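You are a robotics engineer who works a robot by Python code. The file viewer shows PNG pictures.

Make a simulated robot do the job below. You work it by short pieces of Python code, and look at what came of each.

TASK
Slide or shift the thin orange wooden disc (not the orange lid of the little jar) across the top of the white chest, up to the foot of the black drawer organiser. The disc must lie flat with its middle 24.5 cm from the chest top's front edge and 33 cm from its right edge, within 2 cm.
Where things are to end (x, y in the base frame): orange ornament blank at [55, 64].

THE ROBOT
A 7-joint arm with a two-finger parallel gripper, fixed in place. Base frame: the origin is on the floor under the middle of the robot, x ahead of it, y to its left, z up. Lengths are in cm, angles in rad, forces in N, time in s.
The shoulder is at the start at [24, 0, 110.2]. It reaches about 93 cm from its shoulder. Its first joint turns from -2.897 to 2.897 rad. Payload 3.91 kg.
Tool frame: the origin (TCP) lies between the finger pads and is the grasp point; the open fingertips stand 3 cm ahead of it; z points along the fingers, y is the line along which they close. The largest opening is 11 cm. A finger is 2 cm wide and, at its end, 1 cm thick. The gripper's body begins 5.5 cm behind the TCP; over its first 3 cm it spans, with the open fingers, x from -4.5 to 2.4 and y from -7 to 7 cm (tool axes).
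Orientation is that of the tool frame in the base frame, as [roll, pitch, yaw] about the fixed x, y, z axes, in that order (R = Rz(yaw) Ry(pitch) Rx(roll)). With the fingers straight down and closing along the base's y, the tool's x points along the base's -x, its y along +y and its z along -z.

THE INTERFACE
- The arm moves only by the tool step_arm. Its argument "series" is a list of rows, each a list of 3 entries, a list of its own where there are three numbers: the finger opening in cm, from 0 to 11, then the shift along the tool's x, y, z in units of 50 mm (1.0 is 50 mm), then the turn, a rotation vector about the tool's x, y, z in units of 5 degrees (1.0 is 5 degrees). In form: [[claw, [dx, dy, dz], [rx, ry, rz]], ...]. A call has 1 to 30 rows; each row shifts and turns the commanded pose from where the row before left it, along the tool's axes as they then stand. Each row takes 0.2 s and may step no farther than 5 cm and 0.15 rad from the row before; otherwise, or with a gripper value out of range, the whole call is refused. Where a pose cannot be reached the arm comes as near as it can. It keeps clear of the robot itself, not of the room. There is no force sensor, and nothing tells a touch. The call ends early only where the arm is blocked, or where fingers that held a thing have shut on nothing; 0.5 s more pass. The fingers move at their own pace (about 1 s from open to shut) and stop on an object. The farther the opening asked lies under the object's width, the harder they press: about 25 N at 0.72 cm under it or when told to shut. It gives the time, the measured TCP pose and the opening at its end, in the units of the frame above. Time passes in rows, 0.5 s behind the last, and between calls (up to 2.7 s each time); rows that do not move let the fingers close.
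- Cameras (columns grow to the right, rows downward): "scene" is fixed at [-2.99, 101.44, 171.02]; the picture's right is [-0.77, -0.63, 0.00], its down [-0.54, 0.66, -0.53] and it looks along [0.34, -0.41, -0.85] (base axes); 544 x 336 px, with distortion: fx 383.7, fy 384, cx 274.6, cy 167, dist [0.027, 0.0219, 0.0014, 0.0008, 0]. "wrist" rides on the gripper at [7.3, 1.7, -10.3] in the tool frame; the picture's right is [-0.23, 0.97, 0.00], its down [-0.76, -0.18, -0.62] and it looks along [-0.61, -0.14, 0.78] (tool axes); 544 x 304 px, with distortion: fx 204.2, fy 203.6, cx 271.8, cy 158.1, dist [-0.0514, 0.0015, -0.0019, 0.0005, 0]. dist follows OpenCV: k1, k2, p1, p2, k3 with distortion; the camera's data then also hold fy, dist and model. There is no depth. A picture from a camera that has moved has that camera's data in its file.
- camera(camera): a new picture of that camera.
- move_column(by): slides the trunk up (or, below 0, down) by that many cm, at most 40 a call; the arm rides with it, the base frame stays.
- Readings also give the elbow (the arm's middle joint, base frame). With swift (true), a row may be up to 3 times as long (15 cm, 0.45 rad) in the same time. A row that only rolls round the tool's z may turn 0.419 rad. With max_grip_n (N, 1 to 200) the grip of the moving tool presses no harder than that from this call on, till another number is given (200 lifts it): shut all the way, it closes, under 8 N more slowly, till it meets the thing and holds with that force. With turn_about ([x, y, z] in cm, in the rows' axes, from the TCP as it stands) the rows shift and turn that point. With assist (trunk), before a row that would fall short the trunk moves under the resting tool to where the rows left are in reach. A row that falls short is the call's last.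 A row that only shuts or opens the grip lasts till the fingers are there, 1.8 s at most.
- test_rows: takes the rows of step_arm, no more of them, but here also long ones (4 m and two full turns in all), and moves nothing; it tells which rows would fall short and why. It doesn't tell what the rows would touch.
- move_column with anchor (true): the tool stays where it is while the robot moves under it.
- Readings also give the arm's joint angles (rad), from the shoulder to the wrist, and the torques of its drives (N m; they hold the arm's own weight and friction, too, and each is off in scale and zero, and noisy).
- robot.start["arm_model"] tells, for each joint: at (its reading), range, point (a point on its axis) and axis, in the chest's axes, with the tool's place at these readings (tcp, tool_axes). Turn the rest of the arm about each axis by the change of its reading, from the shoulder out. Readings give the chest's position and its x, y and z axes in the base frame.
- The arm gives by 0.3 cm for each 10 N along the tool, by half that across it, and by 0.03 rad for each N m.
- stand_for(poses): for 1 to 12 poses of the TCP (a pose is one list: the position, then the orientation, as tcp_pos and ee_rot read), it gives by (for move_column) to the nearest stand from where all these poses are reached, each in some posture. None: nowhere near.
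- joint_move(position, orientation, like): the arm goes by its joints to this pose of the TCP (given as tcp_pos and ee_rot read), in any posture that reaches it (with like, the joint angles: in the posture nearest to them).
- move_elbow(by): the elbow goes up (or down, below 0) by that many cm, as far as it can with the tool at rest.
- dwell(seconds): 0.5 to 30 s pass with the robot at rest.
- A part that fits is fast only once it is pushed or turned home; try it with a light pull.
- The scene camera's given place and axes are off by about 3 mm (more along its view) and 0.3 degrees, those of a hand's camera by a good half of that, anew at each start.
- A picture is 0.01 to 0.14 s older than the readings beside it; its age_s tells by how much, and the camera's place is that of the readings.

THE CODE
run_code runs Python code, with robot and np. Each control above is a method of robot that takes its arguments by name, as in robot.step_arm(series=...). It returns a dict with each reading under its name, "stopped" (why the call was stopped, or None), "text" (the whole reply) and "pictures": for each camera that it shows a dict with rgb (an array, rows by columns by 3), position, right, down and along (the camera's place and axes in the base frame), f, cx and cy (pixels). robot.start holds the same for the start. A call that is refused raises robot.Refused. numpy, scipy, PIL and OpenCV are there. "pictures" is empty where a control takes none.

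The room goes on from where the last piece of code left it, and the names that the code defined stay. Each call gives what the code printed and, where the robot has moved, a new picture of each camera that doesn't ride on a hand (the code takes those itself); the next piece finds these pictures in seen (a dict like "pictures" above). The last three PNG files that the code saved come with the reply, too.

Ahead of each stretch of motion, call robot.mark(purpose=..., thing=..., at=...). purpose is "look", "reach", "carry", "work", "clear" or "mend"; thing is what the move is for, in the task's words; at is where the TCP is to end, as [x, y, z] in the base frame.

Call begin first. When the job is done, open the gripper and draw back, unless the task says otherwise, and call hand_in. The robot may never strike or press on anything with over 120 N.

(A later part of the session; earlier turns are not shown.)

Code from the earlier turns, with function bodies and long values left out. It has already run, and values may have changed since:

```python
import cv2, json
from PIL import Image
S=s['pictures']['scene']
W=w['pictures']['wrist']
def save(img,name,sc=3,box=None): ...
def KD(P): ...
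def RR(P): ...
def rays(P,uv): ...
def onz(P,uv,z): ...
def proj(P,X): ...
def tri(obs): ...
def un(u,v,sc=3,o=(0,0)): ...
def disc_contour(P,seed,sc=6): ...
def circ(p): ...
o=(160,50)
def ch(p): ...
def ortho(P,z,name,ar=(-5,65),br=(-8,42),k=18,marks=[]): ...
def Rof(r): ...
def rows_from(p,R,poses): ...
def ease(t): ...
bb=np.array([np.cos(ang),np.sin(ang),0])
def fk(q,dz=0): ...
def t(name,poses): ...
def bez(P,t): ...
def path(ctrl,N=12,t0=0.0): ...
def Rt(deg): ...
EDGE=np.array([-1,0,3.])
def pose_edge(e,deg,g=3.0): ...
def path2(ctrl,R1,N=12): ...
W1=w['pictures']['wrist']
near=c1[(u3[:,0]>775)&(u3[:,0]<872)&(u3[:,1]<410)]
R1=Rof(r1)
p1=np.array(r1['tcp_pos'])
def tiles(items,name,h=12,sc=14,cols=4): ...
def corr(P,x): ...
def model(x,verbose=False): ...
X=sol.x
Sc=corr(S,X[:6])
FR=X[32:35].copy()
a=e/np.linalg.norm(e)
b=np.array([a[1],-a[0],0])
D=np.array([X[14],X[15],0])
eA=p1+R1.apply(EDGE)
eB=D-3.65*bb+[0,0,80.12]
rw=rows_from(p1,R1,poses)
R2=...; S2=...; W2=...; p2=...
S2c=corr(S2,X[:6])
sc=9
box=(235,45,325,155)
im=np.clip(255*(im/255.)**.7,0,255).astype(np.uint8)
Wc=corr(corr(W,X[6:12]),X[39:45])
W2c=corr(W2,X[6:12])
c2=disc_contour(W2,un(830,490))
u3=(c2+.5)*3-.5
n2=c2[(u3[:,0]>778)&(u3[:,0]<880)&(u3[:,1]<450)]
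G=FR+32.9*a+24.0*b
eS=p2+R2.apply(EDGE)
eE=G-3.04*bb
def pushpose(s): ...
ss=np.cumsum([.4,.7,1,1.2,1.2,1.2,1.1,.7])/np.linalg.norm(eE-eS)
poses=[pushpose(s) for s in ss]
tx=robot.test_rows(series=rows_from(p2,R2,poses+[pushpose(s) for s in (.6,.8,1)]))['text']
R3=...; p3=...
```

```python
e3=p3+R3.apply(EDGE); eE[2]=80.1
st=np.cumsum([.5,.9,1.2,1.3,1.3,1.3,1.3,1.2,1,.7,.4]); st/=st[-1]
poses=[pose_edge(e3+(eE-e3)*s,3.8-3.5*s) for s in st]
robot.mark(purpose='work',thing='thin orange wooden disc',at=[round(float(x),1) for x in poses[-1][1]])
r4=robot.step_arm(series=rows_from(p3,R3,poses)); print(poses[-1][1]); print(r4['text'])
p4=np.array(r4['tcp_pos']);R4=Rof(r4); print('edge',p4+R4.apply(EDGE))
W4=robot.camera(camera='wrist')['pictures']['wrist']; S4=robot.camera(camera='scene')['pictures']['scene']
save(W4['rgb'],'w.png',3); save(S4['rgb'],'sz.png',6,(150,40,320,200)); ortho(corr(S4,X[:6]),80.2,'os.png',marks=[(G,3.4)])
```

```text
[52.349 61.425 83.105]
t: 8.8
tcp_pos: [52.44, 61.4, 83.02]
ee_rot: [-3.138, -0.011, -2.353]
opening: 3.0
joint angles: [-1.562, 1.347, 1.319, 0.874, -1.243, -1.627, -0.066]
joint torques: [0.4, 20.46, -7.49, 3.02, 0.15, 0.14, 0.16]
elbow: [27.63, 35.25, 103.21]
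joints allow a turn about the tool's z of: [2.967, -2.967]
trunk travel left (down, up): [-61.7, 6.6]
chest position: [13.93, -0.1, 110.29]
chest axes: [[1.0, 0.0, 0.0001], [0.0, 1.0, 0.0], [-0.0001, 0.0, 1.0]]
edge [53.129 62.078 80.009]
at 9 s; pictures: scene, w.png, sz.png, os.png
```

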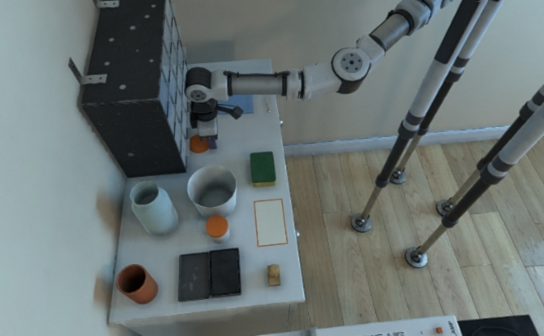

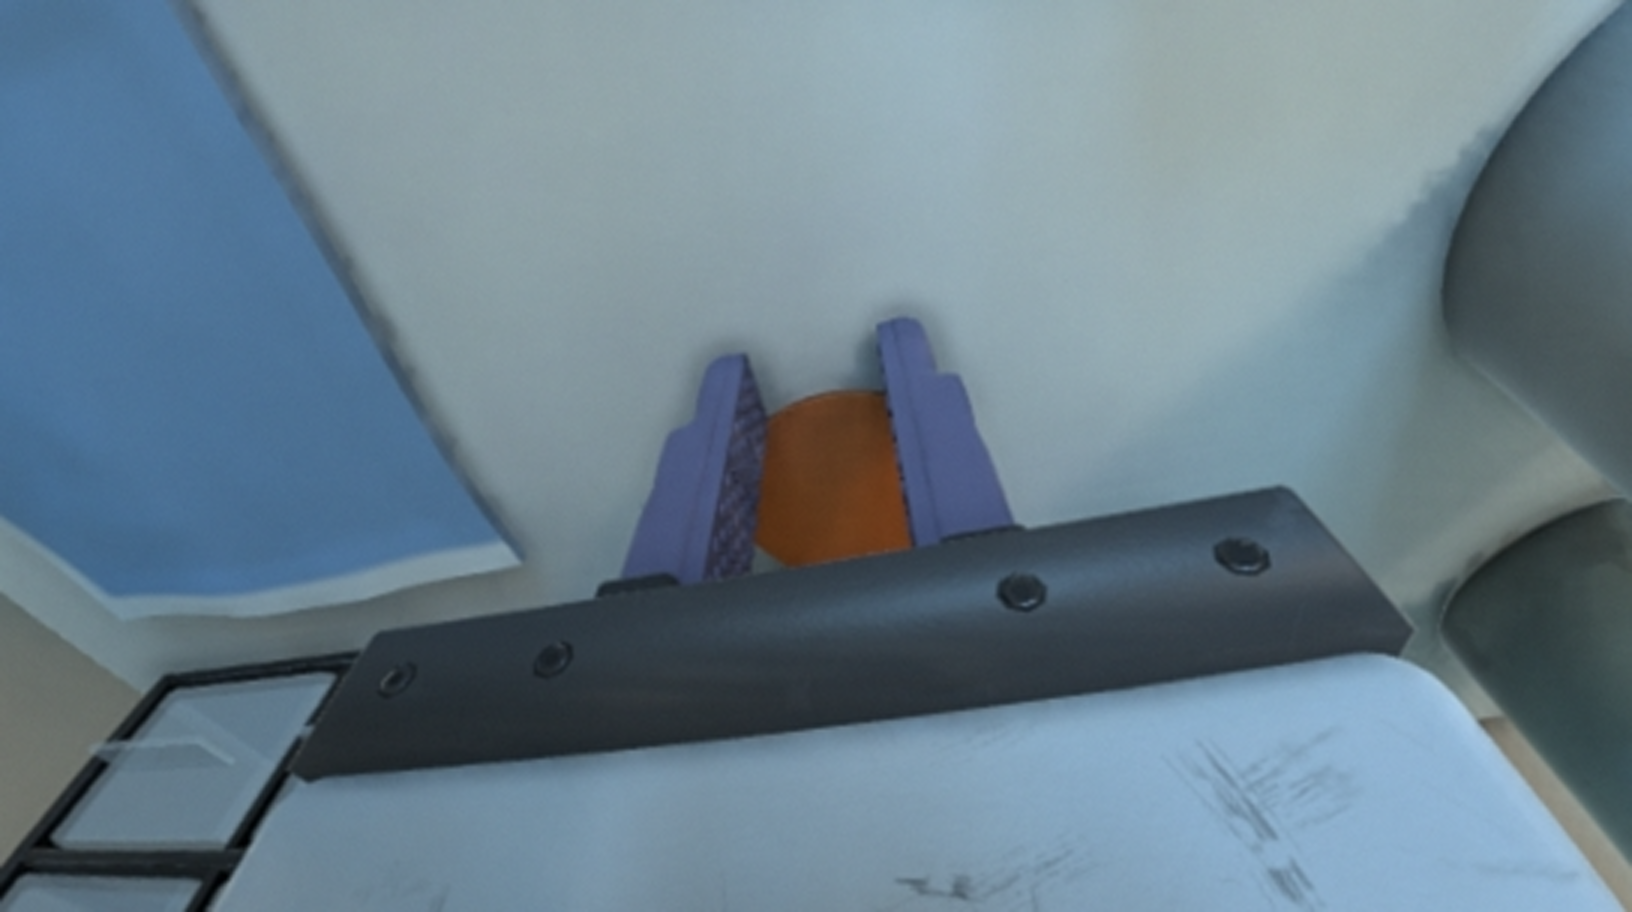

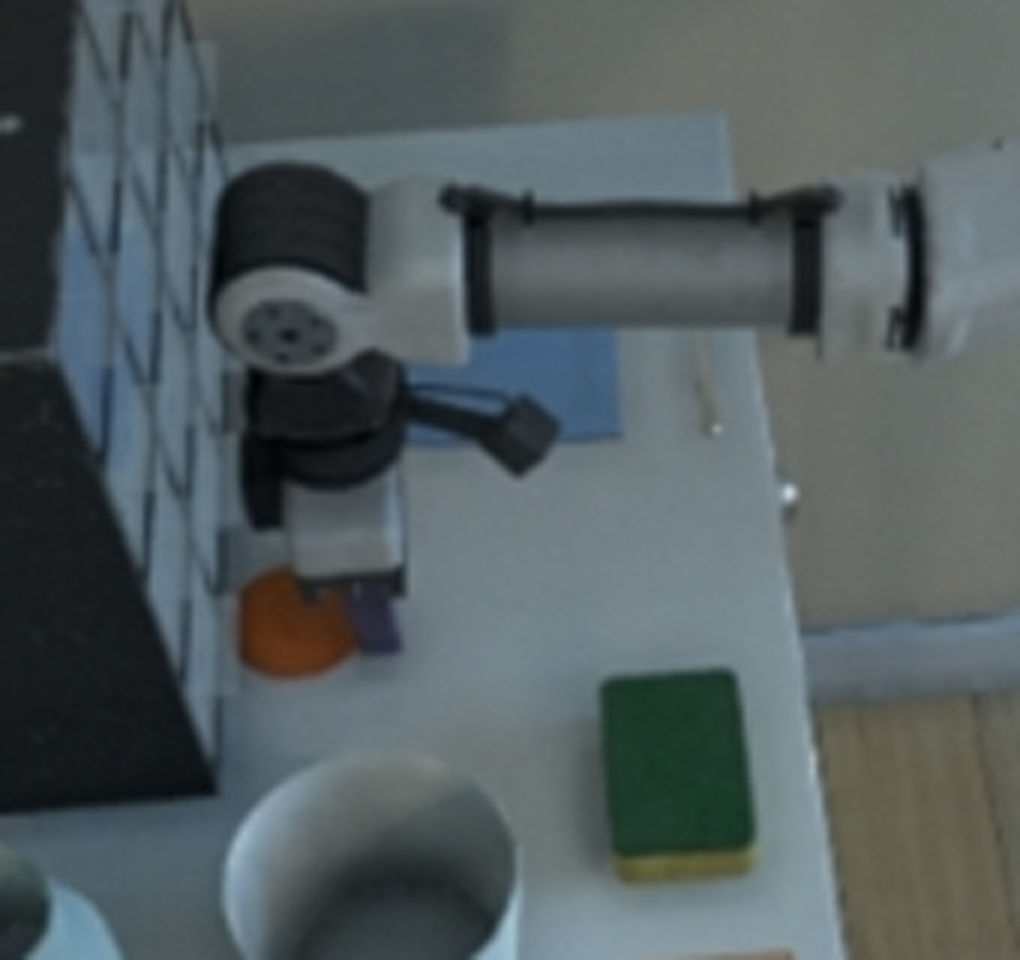

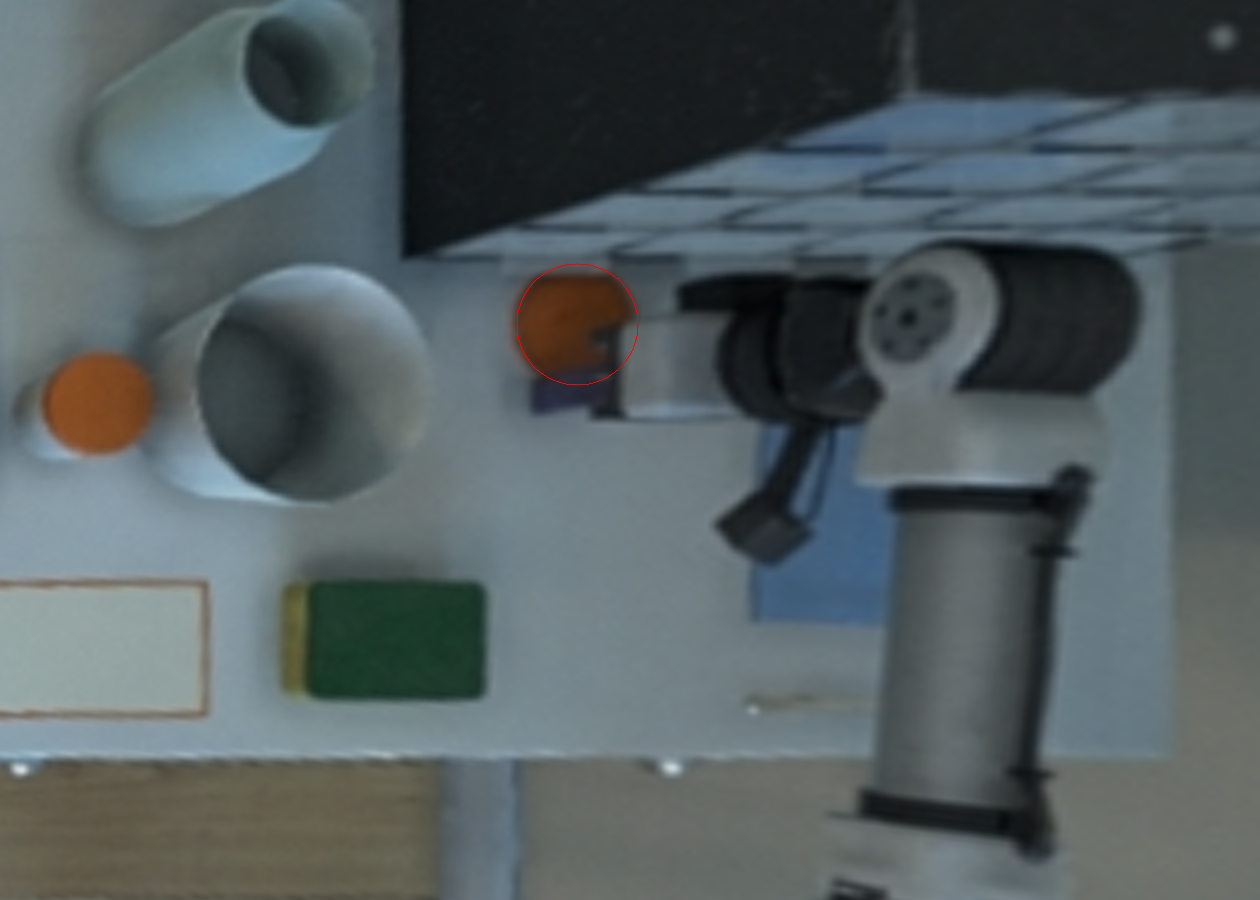

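```python
pe=p4-12*bb+[0,0,13]; N=8
poses=[(3 if i<2 else min(11,3+(i-1)*1.6),bez([p4,p4-5*bb+[0,0,4],pe],ease(i/N)),R4) for i in range(1,N+1)]
rw=rows_from(p4,R4,poses); tx=robot.test_rows(series=rw)['text']; print(tx)
if tx.startswith('every'):
    robot.mark(purpose='clear',thing='thin orange wooden disc',at=[round(float(x),1) for x in pe])
    r5=robot.step_arm(series=rw); print(r5['text'])
    W5=robot.camera(camera='wrist')['pictures']['wrist']; S5=robot.camera(camera='scene')['pictures']['scene']
    S5c=corr(S5,X[:6]); c5=onz(S5c,disc_contour(S5,proj(S5c,G)[0]),80.2); c5=c5[[ch(q)[1]<26 for q in c5]]
    c,r,sd=circ(c5); print(c,r,sd,ch(c))
    save(W5['rgb'],'w.png',3); ortho(S5c,80.2,'os.png',marks=[(G,3.4)]); save(np.hstack([S['rgb'][:,60:320],S5['rgb'][:,60:320]]),'cmp.png',3)
```

```text
every row is in reach
t: 10.9
tcp_pos: [43.96, 52.68, 95.91]
ee_rot: [-3.141, -0.001, -2.353]
opening: 11.0
joint angles: [-1.965, 1.553, 1.386, 1.532, -1.546, -1.758, -0.353]
joint torques: [0.96, 16.99, -9.78, 0.98, -0.01, 0.0, 0.21]
elbow: [13.3, 34.25, 110.17]
joints allow a turn about the tool's z of: [3.316, -2.618]
trunk travel left (down, up): [-61.7, 6.6]
chest position: [13.9, 0.09, 109.92]
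chest axes: [[1.0, 0.0, 0.0001], [0.0, 1.0, 0.0], [-0.0001, 0.0, 1.0]]
[55.024 64.371] 3.269141189089321 0.02715969221807121 [33.085 23.95 ]
at 11 s; pictures: scene, w.png, os.png, cmp.png
```

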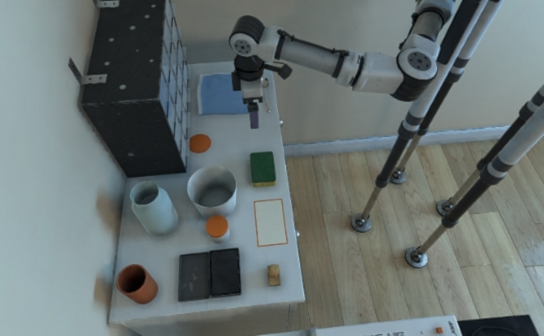

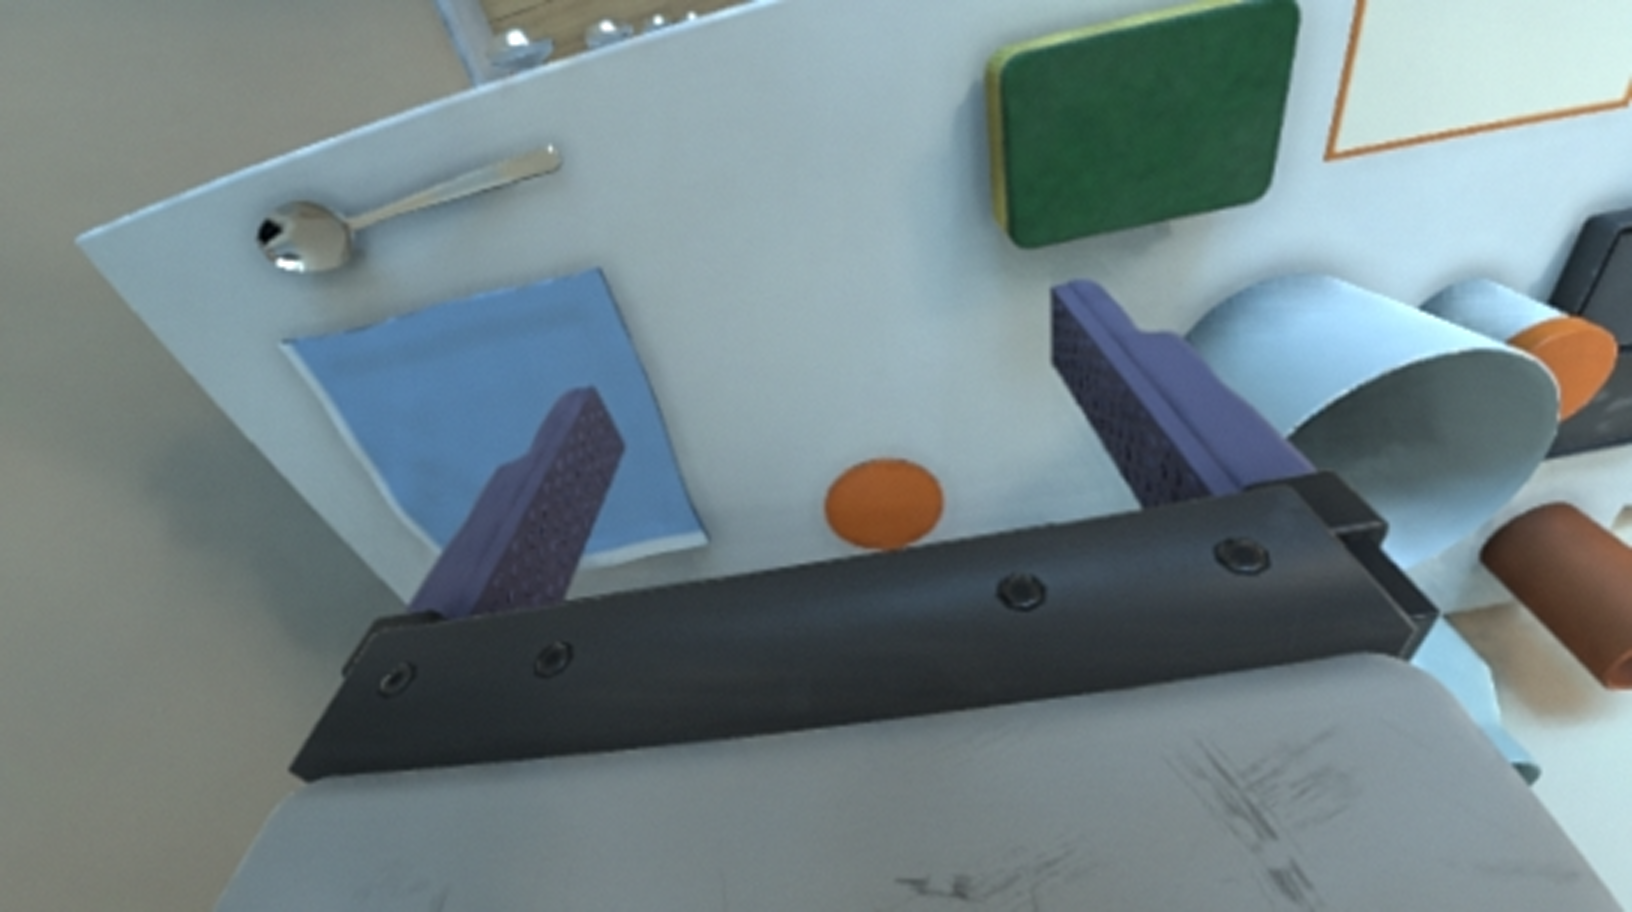

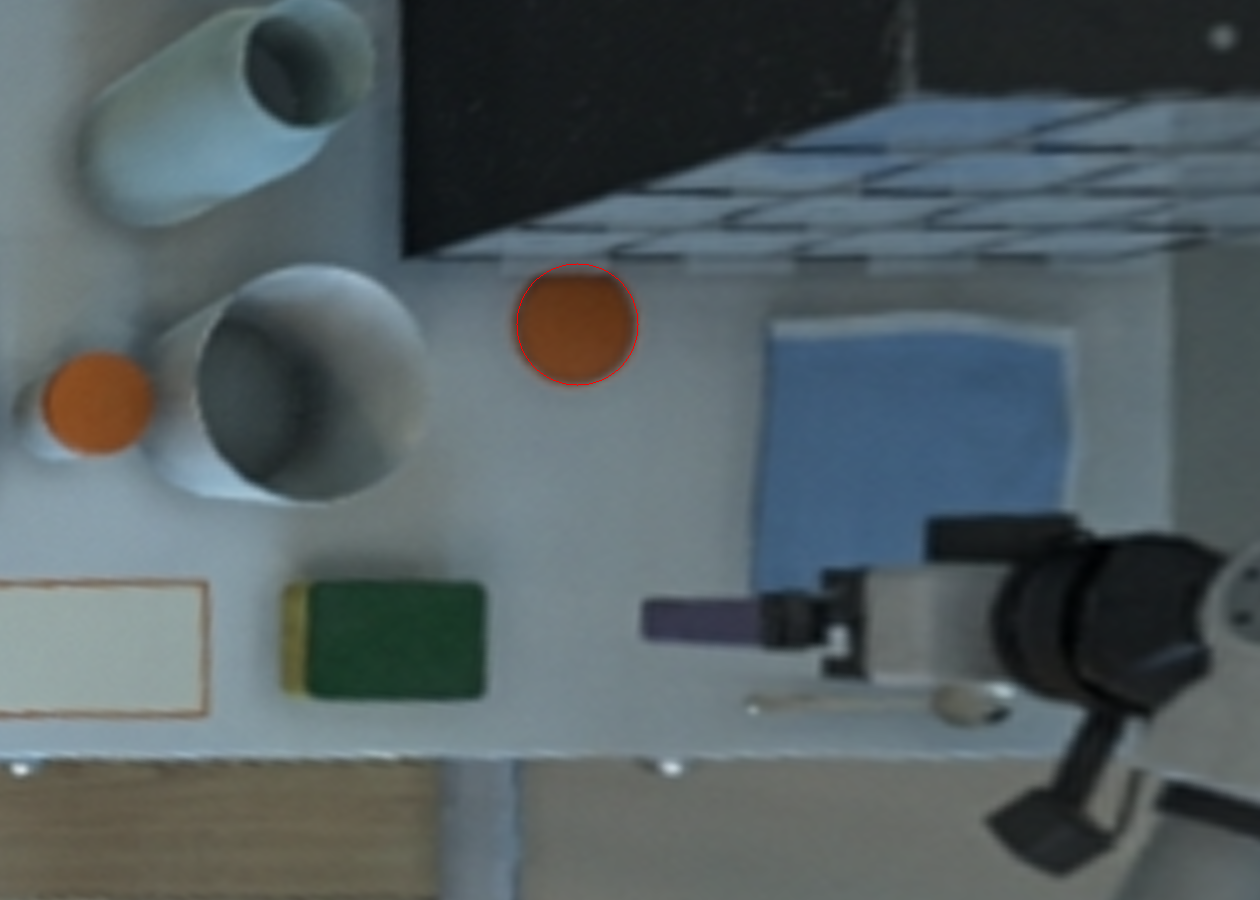

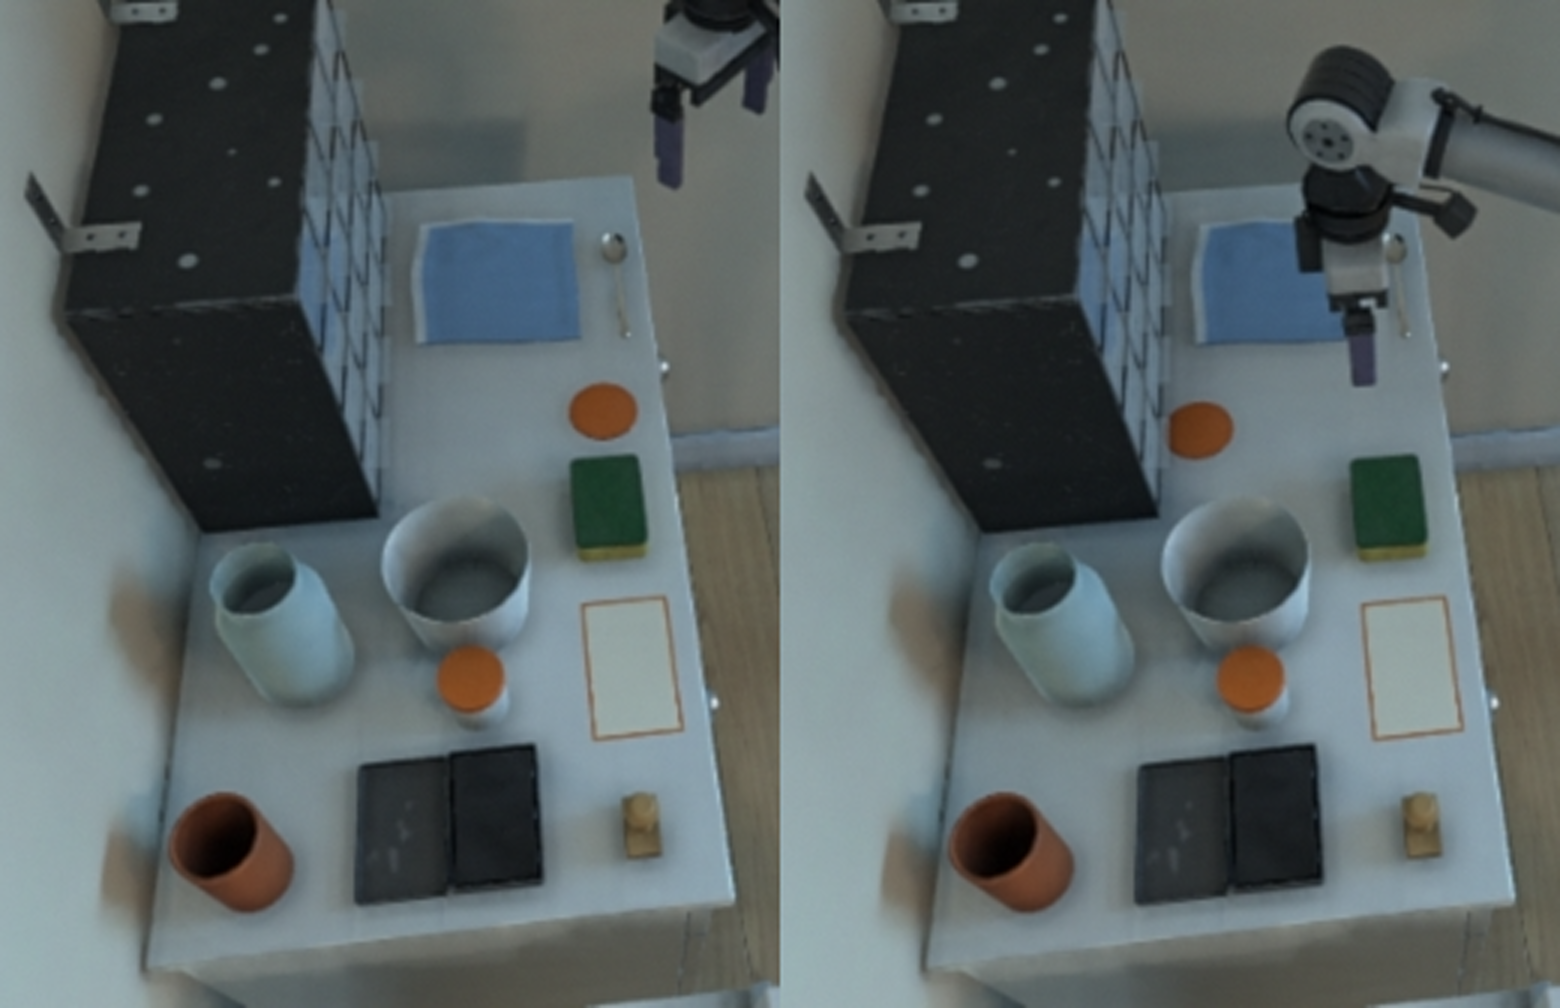

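Request:
hand_in()

```text
Handed in.
```

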